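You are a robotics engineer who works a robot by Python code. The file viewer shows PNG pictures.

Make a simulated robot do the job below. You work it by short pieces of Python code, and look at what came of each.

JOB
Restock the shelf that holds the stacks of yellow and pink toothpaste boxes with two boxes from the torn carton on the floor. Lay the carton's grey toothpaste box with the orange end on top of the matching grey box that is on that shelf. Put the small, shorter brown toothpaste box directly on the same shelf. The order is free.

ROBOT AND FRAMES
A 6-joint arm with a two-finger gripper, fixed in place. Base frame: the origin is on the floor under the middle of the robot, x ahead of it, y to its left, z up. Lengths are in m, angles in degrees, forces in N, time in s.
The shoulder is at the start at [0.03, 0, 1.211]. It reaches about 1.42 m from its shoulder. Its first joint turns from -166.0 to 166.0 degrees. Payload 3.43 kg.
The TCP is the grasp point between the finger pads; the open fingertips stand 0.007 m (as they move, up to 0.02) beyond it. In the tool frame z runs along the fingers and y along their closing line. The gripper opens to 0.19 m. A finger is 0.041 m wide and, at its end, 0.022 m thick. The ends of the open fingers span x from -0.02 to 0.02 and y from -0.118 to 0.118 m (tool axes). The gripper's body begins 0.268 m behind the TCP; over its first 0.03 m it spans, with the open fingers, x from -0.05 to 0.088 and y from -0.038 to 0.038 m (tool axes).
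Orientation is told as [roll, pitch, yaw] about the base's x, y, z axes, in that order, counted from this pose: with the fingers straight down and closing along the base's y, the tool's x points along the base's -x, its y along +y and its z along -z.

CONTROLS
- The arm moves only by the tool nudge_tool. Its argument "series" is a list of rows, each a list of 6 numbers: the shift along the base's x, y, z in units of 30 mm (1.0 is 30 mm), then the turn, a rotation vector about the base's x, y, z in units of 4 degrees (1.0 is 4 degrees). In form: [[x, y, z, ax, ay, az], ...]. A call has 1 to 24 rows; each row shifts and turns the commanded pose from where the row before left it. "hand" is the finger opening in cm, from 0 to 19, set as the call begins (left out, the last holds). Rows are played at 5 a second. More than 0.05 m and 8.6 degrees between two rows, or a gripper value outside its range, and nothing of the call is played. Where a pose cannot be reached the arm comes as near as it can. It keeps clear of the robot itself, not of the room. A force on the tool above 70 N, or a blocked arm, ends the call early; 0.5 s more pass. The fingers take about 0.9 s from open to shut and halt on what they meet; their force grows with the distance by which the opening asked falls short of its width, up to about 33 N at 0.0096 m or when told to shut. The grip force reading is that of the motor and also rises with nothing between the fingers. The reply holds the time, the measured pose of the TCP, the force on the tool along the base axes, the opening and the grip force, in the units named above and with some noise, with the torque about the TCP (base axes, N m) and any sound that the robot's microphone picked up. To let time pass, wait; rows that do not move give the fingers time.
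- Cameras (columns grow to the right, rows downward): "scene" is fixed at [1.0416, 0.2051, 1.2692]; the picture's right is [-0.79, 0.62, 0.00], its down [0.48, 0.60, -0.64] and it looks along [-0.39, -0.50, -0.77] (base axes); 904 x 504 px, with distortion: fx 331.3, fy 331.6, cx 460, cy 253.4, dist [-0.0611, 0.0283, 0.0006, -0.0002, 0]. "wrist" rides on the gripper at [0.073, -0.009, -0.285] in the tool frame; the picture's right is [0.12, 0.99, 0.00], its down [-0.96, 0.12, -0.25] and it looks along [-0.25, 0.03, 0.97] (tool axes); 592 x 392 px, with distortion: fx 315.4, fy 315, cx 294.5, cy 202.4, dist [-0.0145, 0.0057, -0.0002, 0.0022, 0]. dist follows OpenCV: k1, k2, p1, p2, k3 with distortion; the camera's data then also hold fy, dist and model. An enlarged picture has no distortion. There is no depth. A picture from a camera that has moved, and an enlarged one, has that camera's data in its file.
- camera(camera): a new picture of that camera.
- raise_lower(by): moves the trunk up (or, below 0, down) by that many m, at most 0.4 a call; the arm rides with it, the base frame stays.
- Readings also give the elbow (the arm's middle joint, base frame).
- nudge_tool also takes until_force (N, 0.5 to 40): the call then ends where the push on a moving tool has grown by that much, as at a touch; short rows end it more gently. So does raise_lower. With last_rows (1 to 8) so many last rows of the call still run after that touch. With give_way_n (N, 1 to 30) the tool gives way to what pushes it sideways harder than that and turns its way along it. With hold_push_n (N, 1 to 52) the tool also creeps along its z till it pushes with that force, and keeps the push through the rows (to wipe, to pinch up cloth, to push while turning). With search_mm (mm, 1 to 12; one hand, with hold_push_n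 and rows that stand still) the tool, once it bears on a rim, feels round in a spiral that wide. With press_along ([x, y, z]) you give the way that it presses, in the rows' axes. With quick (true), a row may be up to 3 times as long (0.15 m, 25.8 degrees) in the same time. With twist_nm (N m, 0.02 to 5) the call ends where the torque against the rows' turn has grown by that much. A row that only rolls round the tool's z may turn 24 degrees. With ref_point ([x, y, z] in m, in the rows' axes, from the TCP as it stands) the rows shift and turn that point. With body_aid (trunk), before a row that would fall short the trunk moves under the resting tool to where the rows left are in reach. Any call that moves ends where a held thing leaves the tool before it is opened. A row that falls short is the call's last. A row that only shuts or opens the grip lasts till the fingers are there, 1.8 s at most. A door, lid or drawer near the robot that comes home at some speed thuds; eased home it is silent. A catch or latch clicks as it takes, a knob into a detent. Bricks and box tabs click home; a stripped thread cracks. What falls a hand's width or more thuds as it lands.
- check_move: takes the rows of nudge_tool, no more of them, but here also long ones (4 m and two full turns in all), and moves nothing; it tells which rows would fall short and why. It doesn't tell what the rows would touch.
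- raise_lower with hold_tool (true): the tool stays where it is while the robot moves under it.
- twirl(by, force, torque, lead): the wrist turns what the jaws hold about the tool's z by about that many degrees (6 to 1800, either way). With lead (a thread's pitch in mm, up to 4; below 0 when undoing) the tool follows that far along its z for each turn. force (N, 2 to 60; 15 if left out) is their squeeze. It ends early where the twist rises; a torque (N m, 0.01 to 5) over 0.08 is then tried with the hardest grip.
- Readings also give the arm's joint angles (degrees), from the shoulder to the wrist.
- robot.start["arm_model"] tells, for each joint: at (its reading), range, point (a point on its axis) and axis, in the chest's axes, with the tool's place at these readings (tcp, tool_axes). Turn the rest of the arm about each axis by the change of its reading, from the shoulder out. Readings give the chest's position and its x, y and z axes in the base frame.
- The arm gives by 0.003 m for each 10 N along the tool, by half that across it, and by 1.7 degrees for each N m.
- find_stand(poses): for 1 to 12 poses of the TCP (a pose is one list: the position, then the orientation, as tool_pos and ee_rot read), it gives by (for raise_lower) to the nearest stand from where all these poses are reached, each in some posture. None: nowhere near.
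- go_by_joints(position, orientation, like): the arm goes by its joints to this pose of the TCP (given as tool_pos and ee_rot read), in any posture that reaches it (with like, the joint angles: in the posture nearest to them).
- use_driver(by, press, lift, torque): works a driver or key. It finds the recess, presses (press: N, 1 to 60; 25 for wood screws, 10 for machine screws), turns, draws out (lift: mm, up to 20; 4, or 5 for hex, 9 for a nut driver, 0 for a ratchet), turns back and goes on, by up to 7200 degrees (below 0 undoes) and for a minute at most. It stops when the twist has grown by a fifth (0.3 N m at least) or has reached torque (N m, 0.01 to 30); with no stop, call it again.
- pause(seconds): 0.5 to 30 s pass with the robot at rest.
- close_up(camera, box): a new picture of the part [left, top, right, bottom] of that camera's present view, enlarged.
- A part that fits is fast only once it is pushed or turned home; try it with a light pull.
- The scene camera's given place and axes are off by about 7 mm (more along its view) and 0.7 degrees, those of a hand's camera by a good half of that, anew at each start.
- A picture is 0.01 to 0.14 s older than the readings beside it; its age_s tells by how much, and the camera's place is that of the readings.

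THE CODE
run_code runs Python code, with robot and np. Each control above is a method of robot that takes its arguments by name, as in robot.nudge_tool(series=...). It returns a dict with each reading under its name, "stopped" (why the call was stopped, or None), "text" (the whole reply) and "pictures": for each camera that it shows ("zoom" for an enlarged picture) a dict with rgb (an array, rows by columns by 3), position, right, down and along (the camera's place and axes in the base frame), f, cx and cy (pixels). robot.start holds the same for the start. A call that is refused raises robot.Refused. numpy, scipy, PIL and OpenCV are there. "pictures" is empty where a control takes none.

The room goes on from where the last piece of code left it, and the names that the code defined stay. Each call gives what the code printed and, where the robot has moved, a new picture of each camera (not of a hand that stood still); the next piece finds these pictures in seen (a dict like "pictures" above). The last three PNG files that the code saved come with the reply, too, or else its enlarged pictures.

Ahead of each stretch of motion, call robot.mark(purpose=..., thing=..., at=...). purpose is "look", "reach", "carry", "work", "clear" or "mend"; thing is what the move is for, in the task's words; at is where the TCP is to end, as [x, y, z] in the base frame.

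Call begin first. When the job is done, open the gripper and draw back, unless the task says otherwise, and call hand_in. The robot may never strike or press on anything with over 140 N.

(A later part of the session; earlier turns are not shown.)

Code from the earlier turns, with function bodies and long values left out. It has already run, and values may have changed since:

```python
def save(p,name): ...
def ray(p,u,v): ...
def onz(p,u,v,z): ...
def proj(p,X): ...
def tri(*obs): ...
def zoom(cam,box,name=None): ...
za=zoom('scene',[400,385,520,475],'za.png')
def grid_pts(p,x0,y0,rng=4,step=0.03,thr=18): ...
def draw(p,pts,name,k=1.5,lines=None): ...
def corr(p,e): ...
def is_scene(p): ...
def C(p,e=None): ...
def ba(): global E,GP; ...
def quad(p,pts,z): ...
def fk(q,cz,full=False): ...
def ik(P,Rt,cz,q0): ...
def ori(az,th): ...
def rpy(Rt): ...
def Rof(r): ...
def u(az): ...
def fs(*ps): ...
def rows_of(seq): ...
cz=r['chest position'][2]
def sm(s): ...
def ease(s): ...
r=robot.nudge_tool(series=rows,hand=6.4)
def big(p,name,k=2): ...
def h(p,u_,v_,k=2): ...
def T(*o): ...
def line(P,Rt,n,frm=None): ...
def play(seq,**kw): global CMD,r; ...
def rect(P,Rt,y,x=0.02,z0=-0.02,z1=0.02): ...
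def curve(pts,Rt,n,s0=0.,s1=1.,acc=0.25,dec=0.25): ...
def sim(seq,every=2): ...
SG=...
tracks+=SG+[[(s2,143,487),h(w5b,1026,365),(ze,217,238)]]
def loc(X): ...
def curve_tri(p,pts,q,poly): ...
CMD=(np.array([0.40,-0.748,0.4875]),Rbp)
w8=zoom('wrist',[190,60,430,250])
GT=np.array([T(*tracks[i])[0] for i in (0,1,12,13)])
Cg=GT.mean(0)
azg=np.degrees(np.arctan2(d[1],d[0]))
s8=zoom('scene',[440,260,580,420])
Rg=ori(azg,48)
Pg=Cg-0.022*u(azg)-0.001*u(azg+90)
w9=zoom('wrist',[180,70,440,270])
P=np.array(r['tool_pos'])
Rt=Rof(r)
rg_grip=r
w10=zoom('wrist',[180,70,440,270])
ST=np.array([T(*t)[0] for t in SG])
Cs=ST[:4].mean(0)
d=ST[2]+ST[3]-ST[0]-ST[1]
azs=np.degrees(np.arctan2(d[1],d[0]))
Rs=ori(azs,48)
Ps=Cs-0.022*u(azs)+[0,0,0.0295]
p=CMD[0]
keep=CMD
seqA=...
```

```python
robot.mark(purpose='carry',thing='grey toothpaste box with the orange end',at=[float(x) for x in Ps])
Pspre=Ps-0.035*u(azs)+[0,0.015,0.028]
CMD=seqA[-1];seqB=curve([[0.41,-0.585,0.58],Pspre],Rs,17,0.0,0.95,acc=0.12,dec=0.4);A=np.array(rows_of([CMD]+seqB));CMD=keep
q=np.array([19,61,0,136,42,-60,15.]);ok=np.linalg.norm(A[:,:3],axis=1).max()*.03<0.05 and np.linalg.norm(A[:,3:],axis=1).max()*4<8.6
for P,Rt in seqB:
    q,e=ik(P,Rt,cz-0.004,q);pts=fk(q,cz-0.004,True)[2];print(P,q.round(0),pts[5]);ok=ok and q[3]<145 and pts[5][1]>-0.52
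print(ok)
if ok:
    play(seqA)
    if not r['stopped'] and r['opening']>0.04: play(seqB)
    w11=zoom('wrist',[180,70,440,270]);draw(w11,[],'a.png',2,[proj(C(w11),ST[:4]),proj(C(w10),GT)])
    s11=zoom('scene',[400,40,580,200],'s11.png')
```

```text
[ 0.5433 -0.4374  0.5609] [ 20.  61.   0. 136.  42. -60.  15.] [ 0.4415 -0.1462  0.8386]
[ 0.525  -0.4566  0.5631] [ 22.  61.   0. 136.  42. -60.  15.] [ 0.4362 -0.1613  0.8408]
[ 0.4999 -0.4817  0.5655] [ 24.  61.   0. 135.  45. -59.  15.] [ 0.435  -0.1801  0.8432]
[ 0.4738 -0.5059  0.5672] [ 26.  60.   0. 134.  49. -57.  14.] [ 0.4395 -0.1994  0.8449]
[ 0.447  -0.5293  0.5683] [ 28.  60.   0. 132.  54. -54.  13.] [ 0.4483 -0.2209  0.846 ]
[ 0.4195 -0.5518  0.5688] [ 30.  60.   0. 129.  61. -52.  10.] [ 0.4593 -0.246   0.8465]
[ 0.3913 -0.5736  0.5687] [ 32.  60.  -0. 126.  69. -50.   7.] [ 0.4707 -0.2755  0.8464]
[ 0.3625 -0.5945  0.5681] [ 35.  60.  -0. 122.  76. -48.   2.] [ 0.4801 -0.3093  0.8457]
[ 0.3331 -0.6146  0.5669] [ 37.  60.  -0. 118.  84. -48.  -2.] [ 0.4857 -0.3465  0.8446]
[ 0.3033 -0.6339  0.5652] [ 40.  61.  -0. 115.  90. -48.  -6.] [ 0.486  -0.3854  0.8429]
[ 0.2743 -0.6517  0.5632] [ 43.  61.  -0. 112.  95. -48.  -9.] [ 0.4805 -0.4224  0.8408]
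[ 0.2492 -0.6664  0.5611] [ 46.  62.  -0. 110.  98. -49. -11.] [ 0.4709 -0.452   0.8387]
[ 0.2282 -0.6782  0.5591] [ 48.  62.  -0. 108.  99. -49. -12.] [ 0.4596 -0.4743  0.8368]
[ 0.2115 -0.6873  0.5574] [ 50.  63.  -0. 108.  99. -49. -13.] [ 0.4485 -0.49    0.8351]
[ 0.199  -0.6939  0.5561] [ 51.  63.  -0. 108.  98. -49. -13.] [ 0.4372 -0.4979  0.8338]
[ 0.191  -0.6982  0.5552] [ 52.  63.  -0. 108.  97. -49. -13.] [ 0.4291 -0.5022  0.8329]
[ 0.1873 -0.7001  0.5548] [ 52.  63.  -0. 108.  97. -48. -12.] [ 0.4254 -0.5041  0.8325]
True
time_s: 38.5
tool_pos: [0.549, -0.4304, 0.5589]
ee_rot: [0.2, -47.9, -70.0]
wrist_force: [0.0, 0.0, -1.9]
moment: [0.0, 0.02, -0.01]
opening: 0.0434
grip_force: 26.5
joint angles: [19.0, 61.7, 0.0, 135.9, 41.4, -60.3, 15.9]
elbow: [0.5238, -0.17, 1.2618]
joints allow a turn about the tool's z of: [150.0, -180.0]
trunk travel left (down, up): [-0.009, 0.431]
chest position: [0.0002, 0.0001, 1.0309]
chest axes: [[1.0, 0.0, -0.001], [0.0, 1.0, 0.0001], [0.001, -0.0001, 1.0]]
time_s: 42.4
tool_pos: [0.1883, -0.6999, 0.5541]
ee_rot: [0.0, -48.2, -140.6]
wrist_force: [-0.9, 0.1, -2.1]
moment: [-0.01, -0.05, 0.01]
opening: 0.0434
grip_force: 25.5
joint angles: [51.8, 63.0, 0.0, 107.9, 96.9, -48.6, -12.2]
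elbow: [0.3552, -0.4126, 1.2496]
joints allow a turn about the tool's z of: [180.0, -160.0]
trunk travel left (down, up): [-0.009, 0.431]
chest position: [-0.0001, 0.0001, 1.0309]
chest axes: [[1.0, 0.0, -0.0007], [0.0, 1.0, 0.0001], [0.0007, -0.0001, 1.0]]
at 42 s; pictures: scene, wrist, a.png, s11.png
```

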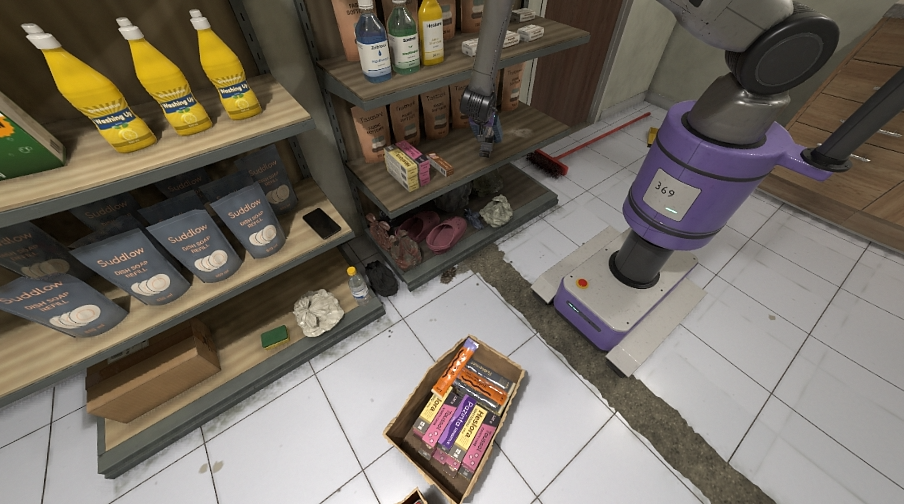

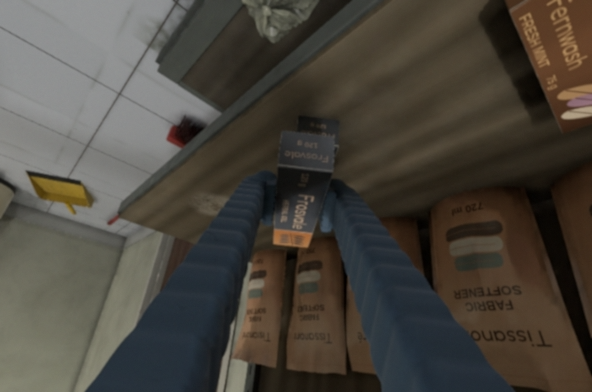

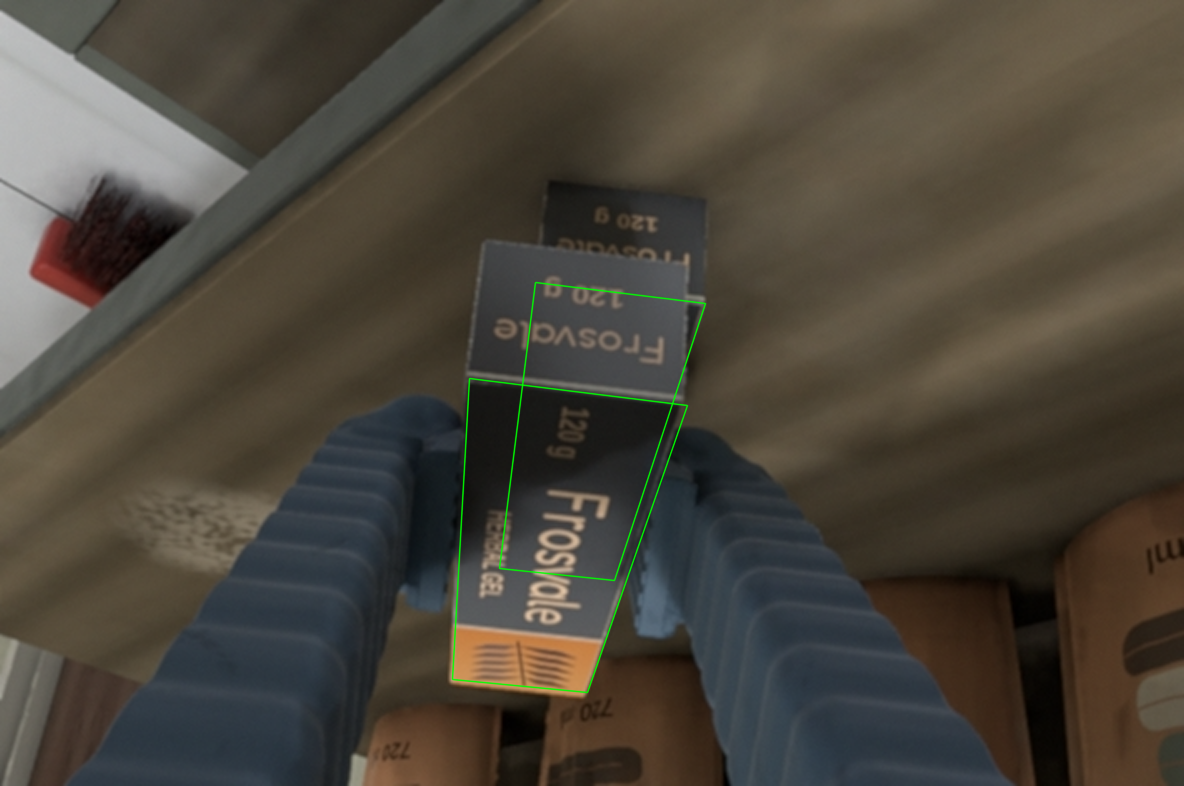

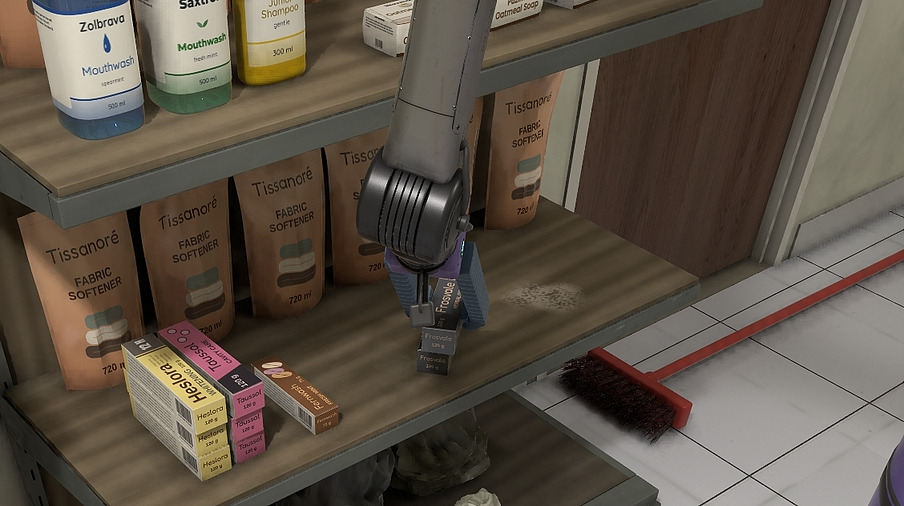

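```python
P=np.array(r['tool_pos']);Rt=Rof(r)
lo=np.array([onz(C(w11),*h(0,*a)[1:],0.461) for a in [(549,181),(707,199)]]);print(lo,np.linalg.norm(lo[0]-lo[1]),onz(C(w11),*h(0,706,299)[1:],0.4965))
zt=P[2]+0.0061
hb=np.array([onz(C(w11),*h(0,*a)[1:],zt-0.0355) for a in [(484,241),(688,264)]]);print(hb,np.linalg.norm(hb[0]-hb[1]))
ht=np.array([onz(C(w11),*h(0,*a)[1:],zt) for a in [(467,376),(685,401),(586,697),(449,684)]]);print(ht,np.linalg.norm(ht-np.roll(ht,-1,0),axis=1));d=ht[2]+ht[3]-ht[0]-ht[1];print(np.degrees(np.arctan2(d[1],d[0])))
Gt=(GT-np.array(rg_grip['tool_pos']))@Rof(rg_grip);Gn=P+Gt@Rt.T;print(Gn)
print('target by ends',P+lo.mean(0)-hb.mean(0),'by centres',P+Cs-Gn.mean(0),'planned',Ps)
```

```text
[[ 0.194  -0.6818  0.461 ]
 [ 0.2218 -0.7145  0.461 ]] 0.04291212771506312 [ 0.2238 -0.7132  0.4965]
[[ 0.2235 -0.6411  0.5247]
 [ 0.2515 -0.674   0.5247]] 0.04321615428820397
[[ 0.2253 -0.6402  0.5602]
 [ 0.253  -0.6731  0.5602]
 [ 0.117  -0.7867  0.5602]
 [ 0.0868 -0.7539  0.5602]] [0.043  0.1773 0.0447 0.1792]
-140.37108795664176
[[ 0.2248 -0.6439  0.5597]
 [ 0.2525 -0.6772  0.5599]
 [ 0.1204 -0.7858  0.5604]
 [ 0.0928 -0.7525  0.5611]]
target by ends [ 0.1588 -0.7405  0.4904] by centres [ 0.1589 -0.7364  0.4911] planned [ 0.1602 -0.7373  0.5268]
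at 42 s; pictures: none, as the robot has not moved
```

```python
Ps=np.array([0.1588,-0.739,0.526])
robot.mark(purpose='carry',thing='grey toothpaste box with the orange end',at=[float(x) for x in Ps])
play(line(Ps+[0,0,0.009],Rs,6))
w12=zoom('wrist',[220,60,400,200]);draw(w12,[],'a.png',2,[proj(C(w12),ST[[0,1,5,4]])])
s12=zoom('scene',[450,110,530,170],'s12.png')
```

```text
time_s: 44.5
tool_pos: [0.1598, -0.7389, 0.5348]
ee_rot: [0.0, -48.2, -140.6]
wrist_force: [0.0, 0.2, -1.9]
moment: [-0.01, 0.0, -0.03]
opening: 0.0434
grip_force: 26.4
joint angles: [55.9, 65.4, 0.0, 104.7, 93.6, -48.0, -13.3]
elbow: [0.3316, -0.4434, 1.227]
joints allow a turn about the tool's z of: [180.0, -160.0]
trunk travel left (down, up): [-0.009, 0.431]
chest position: [0.0001, -0.0005, 1.0293]
chest axes: [[1.0, 0.0, -0.0006], [0.0, 1.0, 0.0002], [0.0006, -0.0002, 1.0]]
at 45 s; pictures: scene, wrist, a.png, s12.png
```

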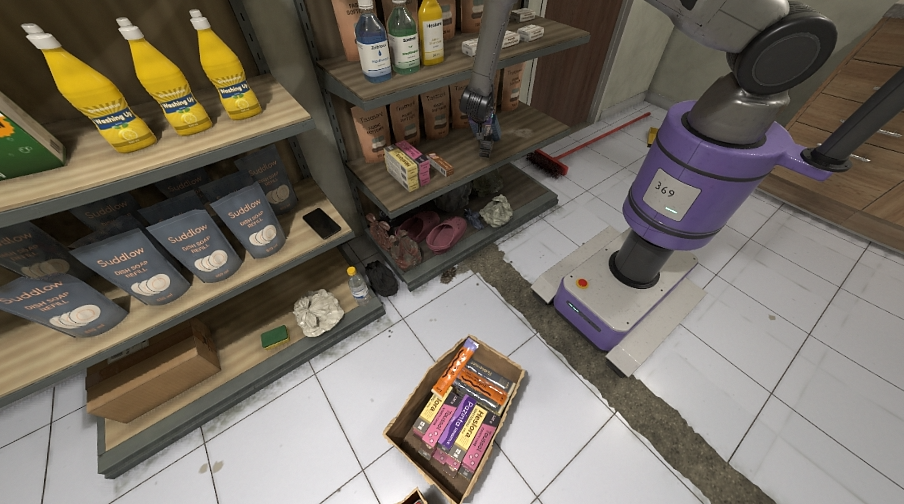

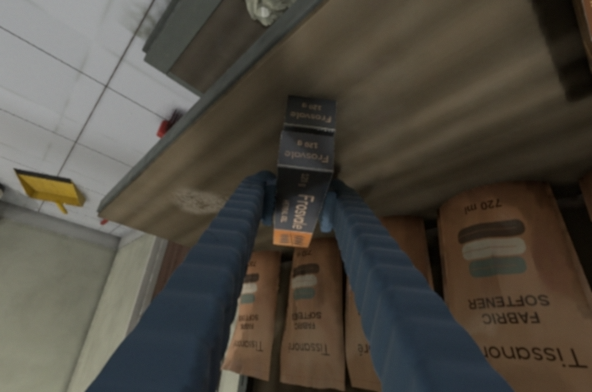

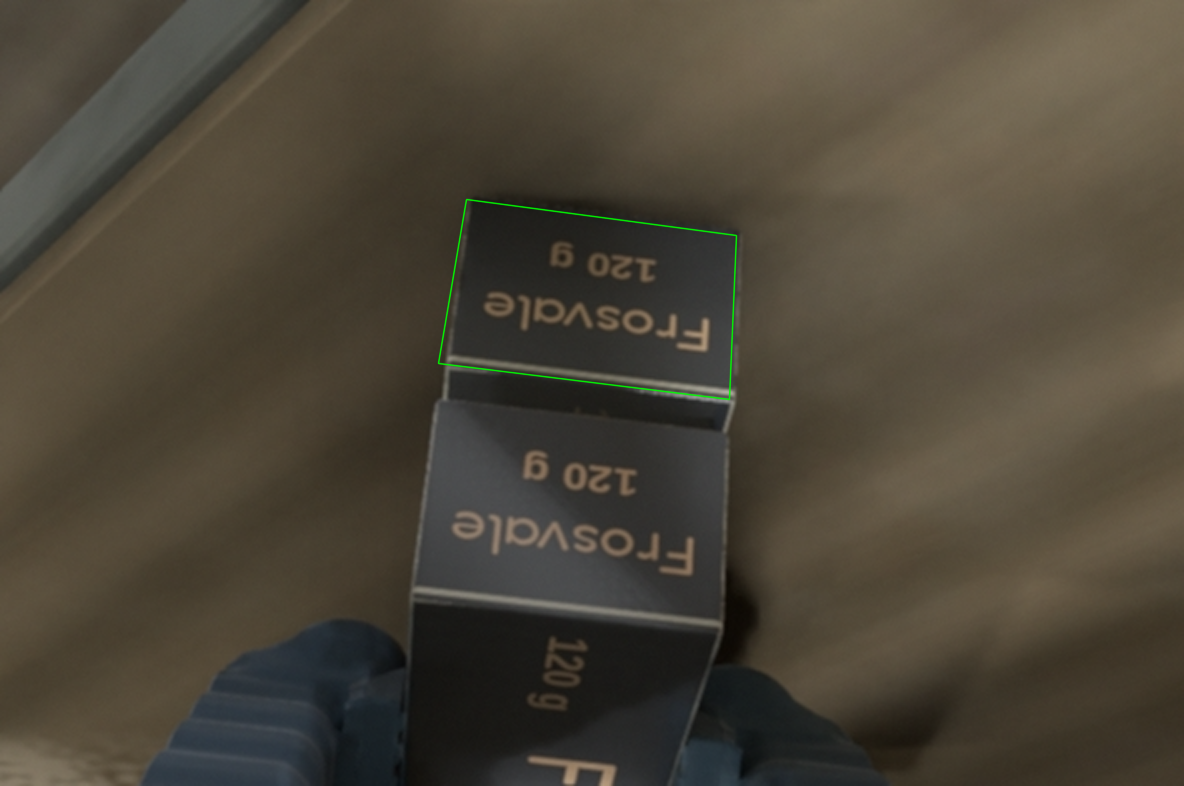

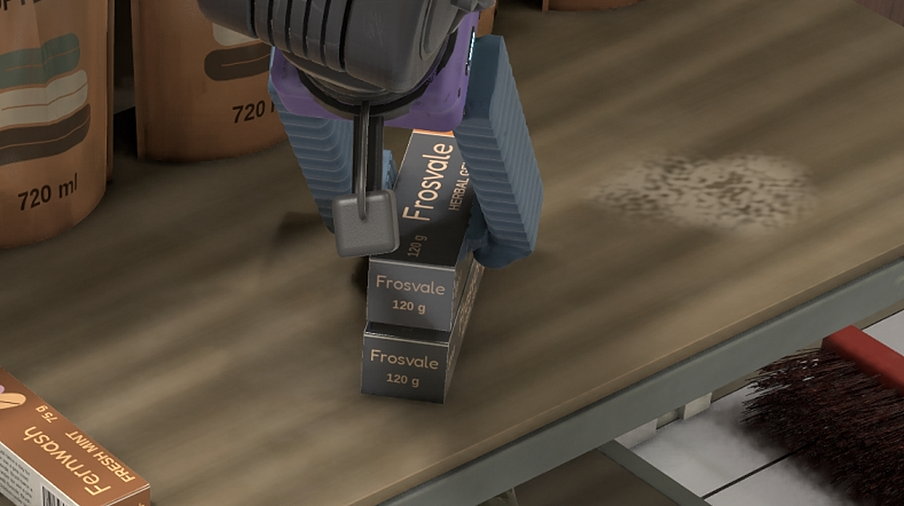

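```python
b=CMD[0].copy()
play([(b+0.0008*Rs[:,1]*min(1,k/2)+[0,0,-0.002*k],Rs) for k in range(1,10)],until_force=3)
w13=zoom('wrist',[220,60,400,260]);big(w13,'a.png')
s13=zoom('scene',[450,110,530,170],'s13.png')
```

```text
time_s: 46.1
tool_pos: [0.1601, -0.7402, 0.5259]
ee_rot: [0.0, -48.2, -140.5]
wrist_force: [1.1, -0.5, -1.2]
moment: [0.02, 0.0, -0.05]
opening: 0.0434
grip_force: 25.9
joint angles: [55.8, 66.1, 0.0, 104.2, 93.5, -48.0, -13.1]
elbow: [0.3321, -0.4454, 1.2222]
joints allow a turn about the tool's z of: [180.0, -160.0]
trunk travel left (down, up): [-0.009, 0.431]
chest position: [0.0002, -0.0004, 1.0293]
chest axes: [[1.0, 0.0, -0.0006], [0.0, 1.0, 0.0001], [0.0006, -0.0001, 1.0]]
stopped in row 6: the force on the tool changed by as much as was asked; the commanded pose now lies on the row's line, as far along as the tool got
at 46 s; pictures: scene, wrist, a.png, s13.png
```

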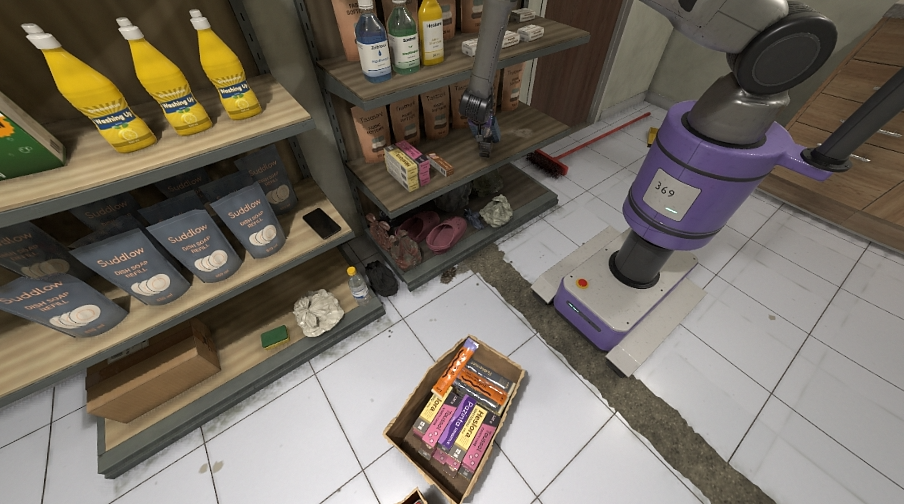

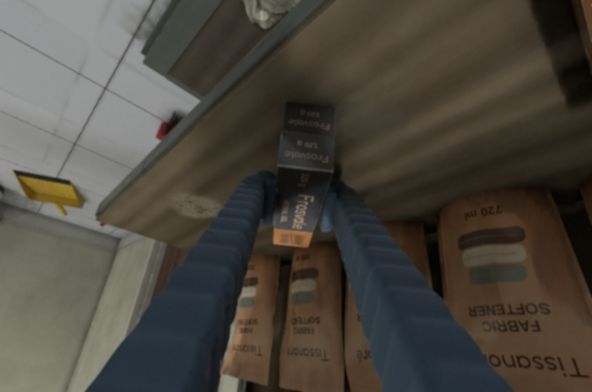

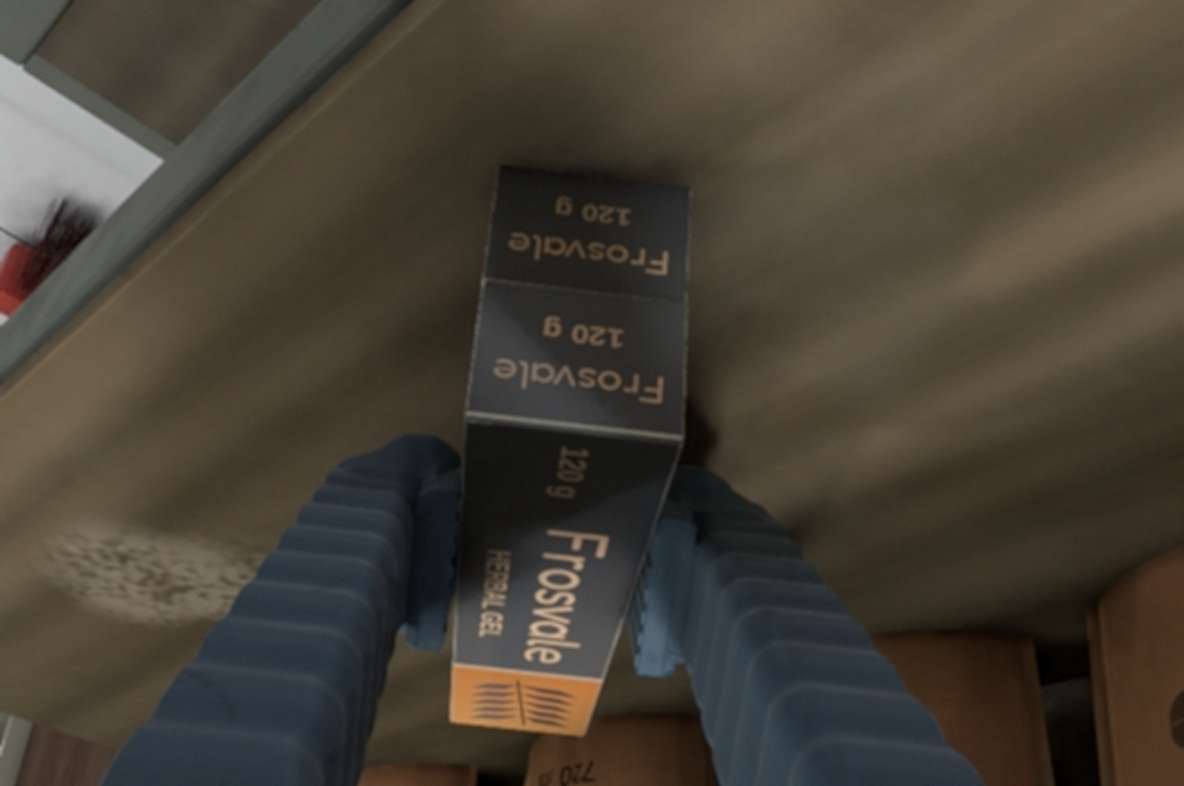

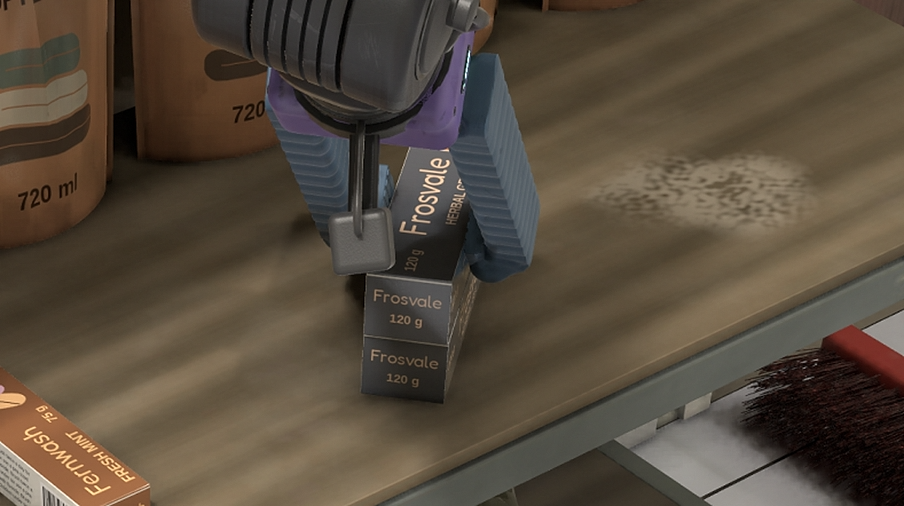

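```python
CMD=(np.array([0.1595,-0.7396,0.526]),Rs);end=[0.28,-0.55,0.60]
robot.mark(purpose='clear',thing='grey toothpaste box with the orange end',at=end)
play([CMD],hand=8.5)
play(curve([CMD[0]-0.10*Rs[:,2],end],Rs,11,acc=0.4,dec=0.3))
s14=zoom('scene',[365,110,545,215],'s14.png')
w14=zoom('wrist',[220,80,480,280]);big(w14,'a.png')
s15=zoom('scene',[380,325,540,504],'s15.png')
```

```text
time_s: 46.9
tool_pos: [0.1599, -0.7405, 0.5258]
ee_rot: [-0.1, -48.2, -140.5]
wrist_force: [-0.1, -0.3, -0.9]
mean force: [-0.03, -0.12, -0.12]
moment: [0.0, 0.01, -0.02]
opening: 0.0853
grip_force: 0.0
joint angles: [55.8, 66.2, 0.0, 104.1, 93.5, -48.0, -13.1]
elbow: [0.3361, -0.4463, 1.2209]
joints allow a turn about the tool's z of: [180.0, -160.0]
trunk travel left (down, up): [-0.009, 0.431]
chest position: [0.0002, -0.0004, 1.0293]
chest axes: [[1.0, 0.0, -0.0006], [0.0, 1.0, 0.0001], [0.0006, -0.0001, 1.0]]
time_s: 49.5
tool_pos: [0.2805, -0.5499, 0.6003]
ee_rot: [0.0, -48.3, -140.5]
wrist_force: [-0.1, -0.1, -0.7]
moment: [-0.01, -0.06, -0.03]
opening: 0.0853
grip_force: 0.0
joint angles: [35.8, 57.6, 0.0, 115.4, 110.5, -50.4, -8.8]
elbow: [0.443, -0.2958, 1.2973]
joints allow a turn about the tool's z of: [180.0, -160.0]
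trunk travel left (down, up): [-0.009, 0.431]
chest position: [0.0003, -0.0003, 1.0293]
chest axes: [[1.0, 0.0, -0.0008], [0.0, 1.0, 0.0], [0.0008, 0.0, 1.0]]
at 50 s; pictures: scene, wrist, s14.png, a.png, s15.png
```

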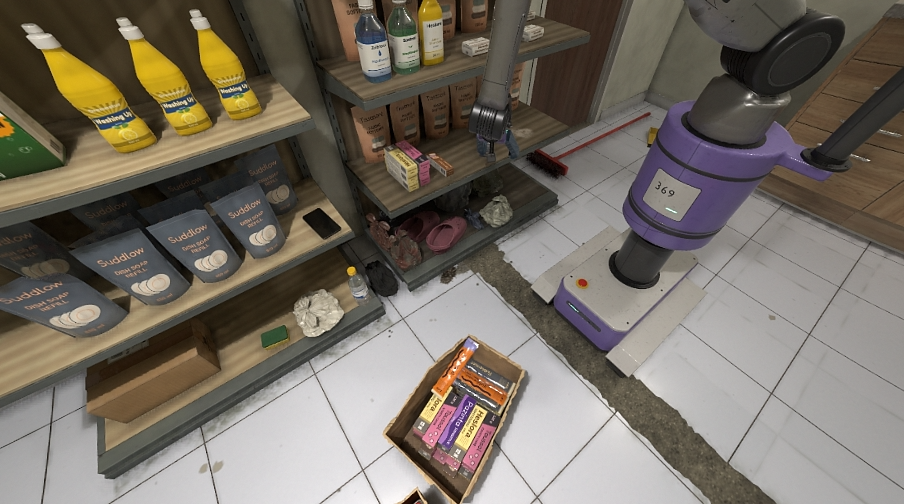

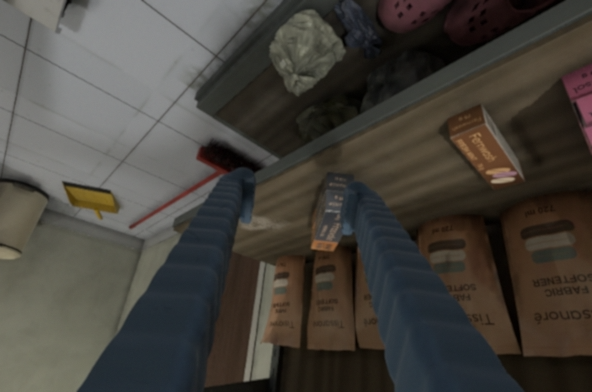

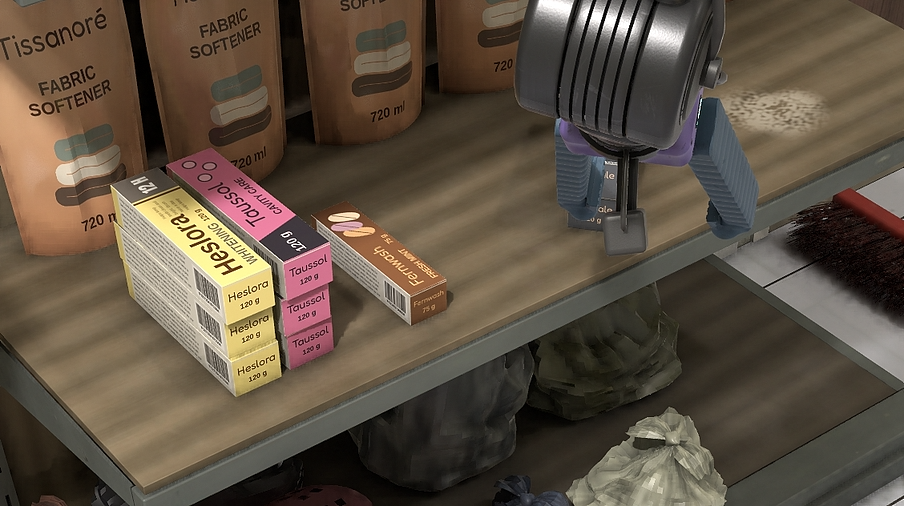

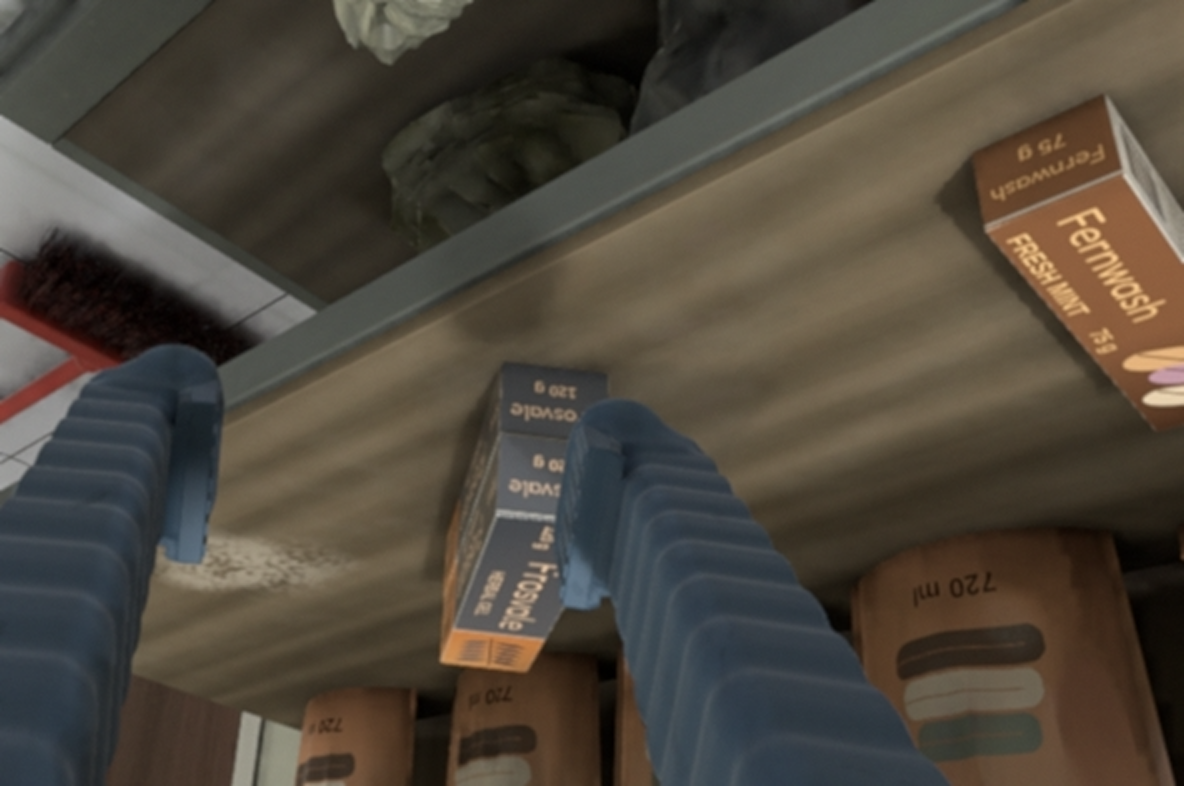

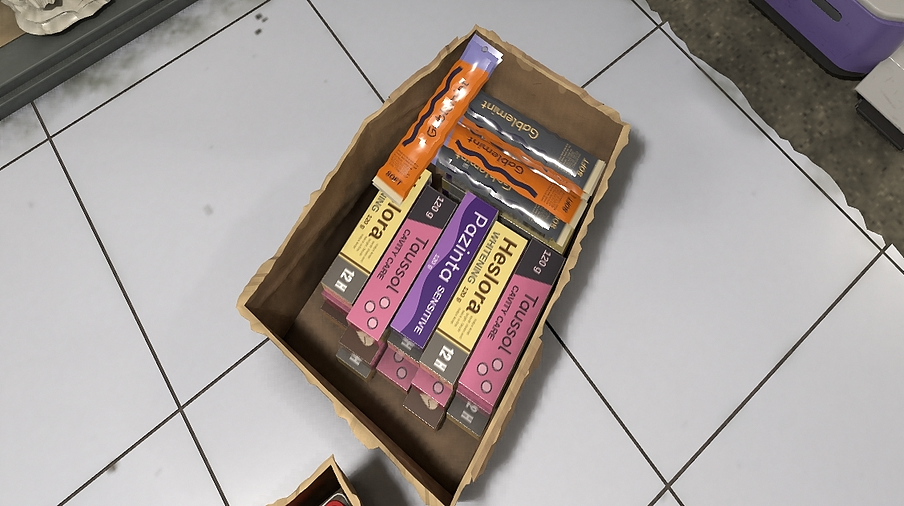

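Request:
hand_in()

```text
Handed in.
```

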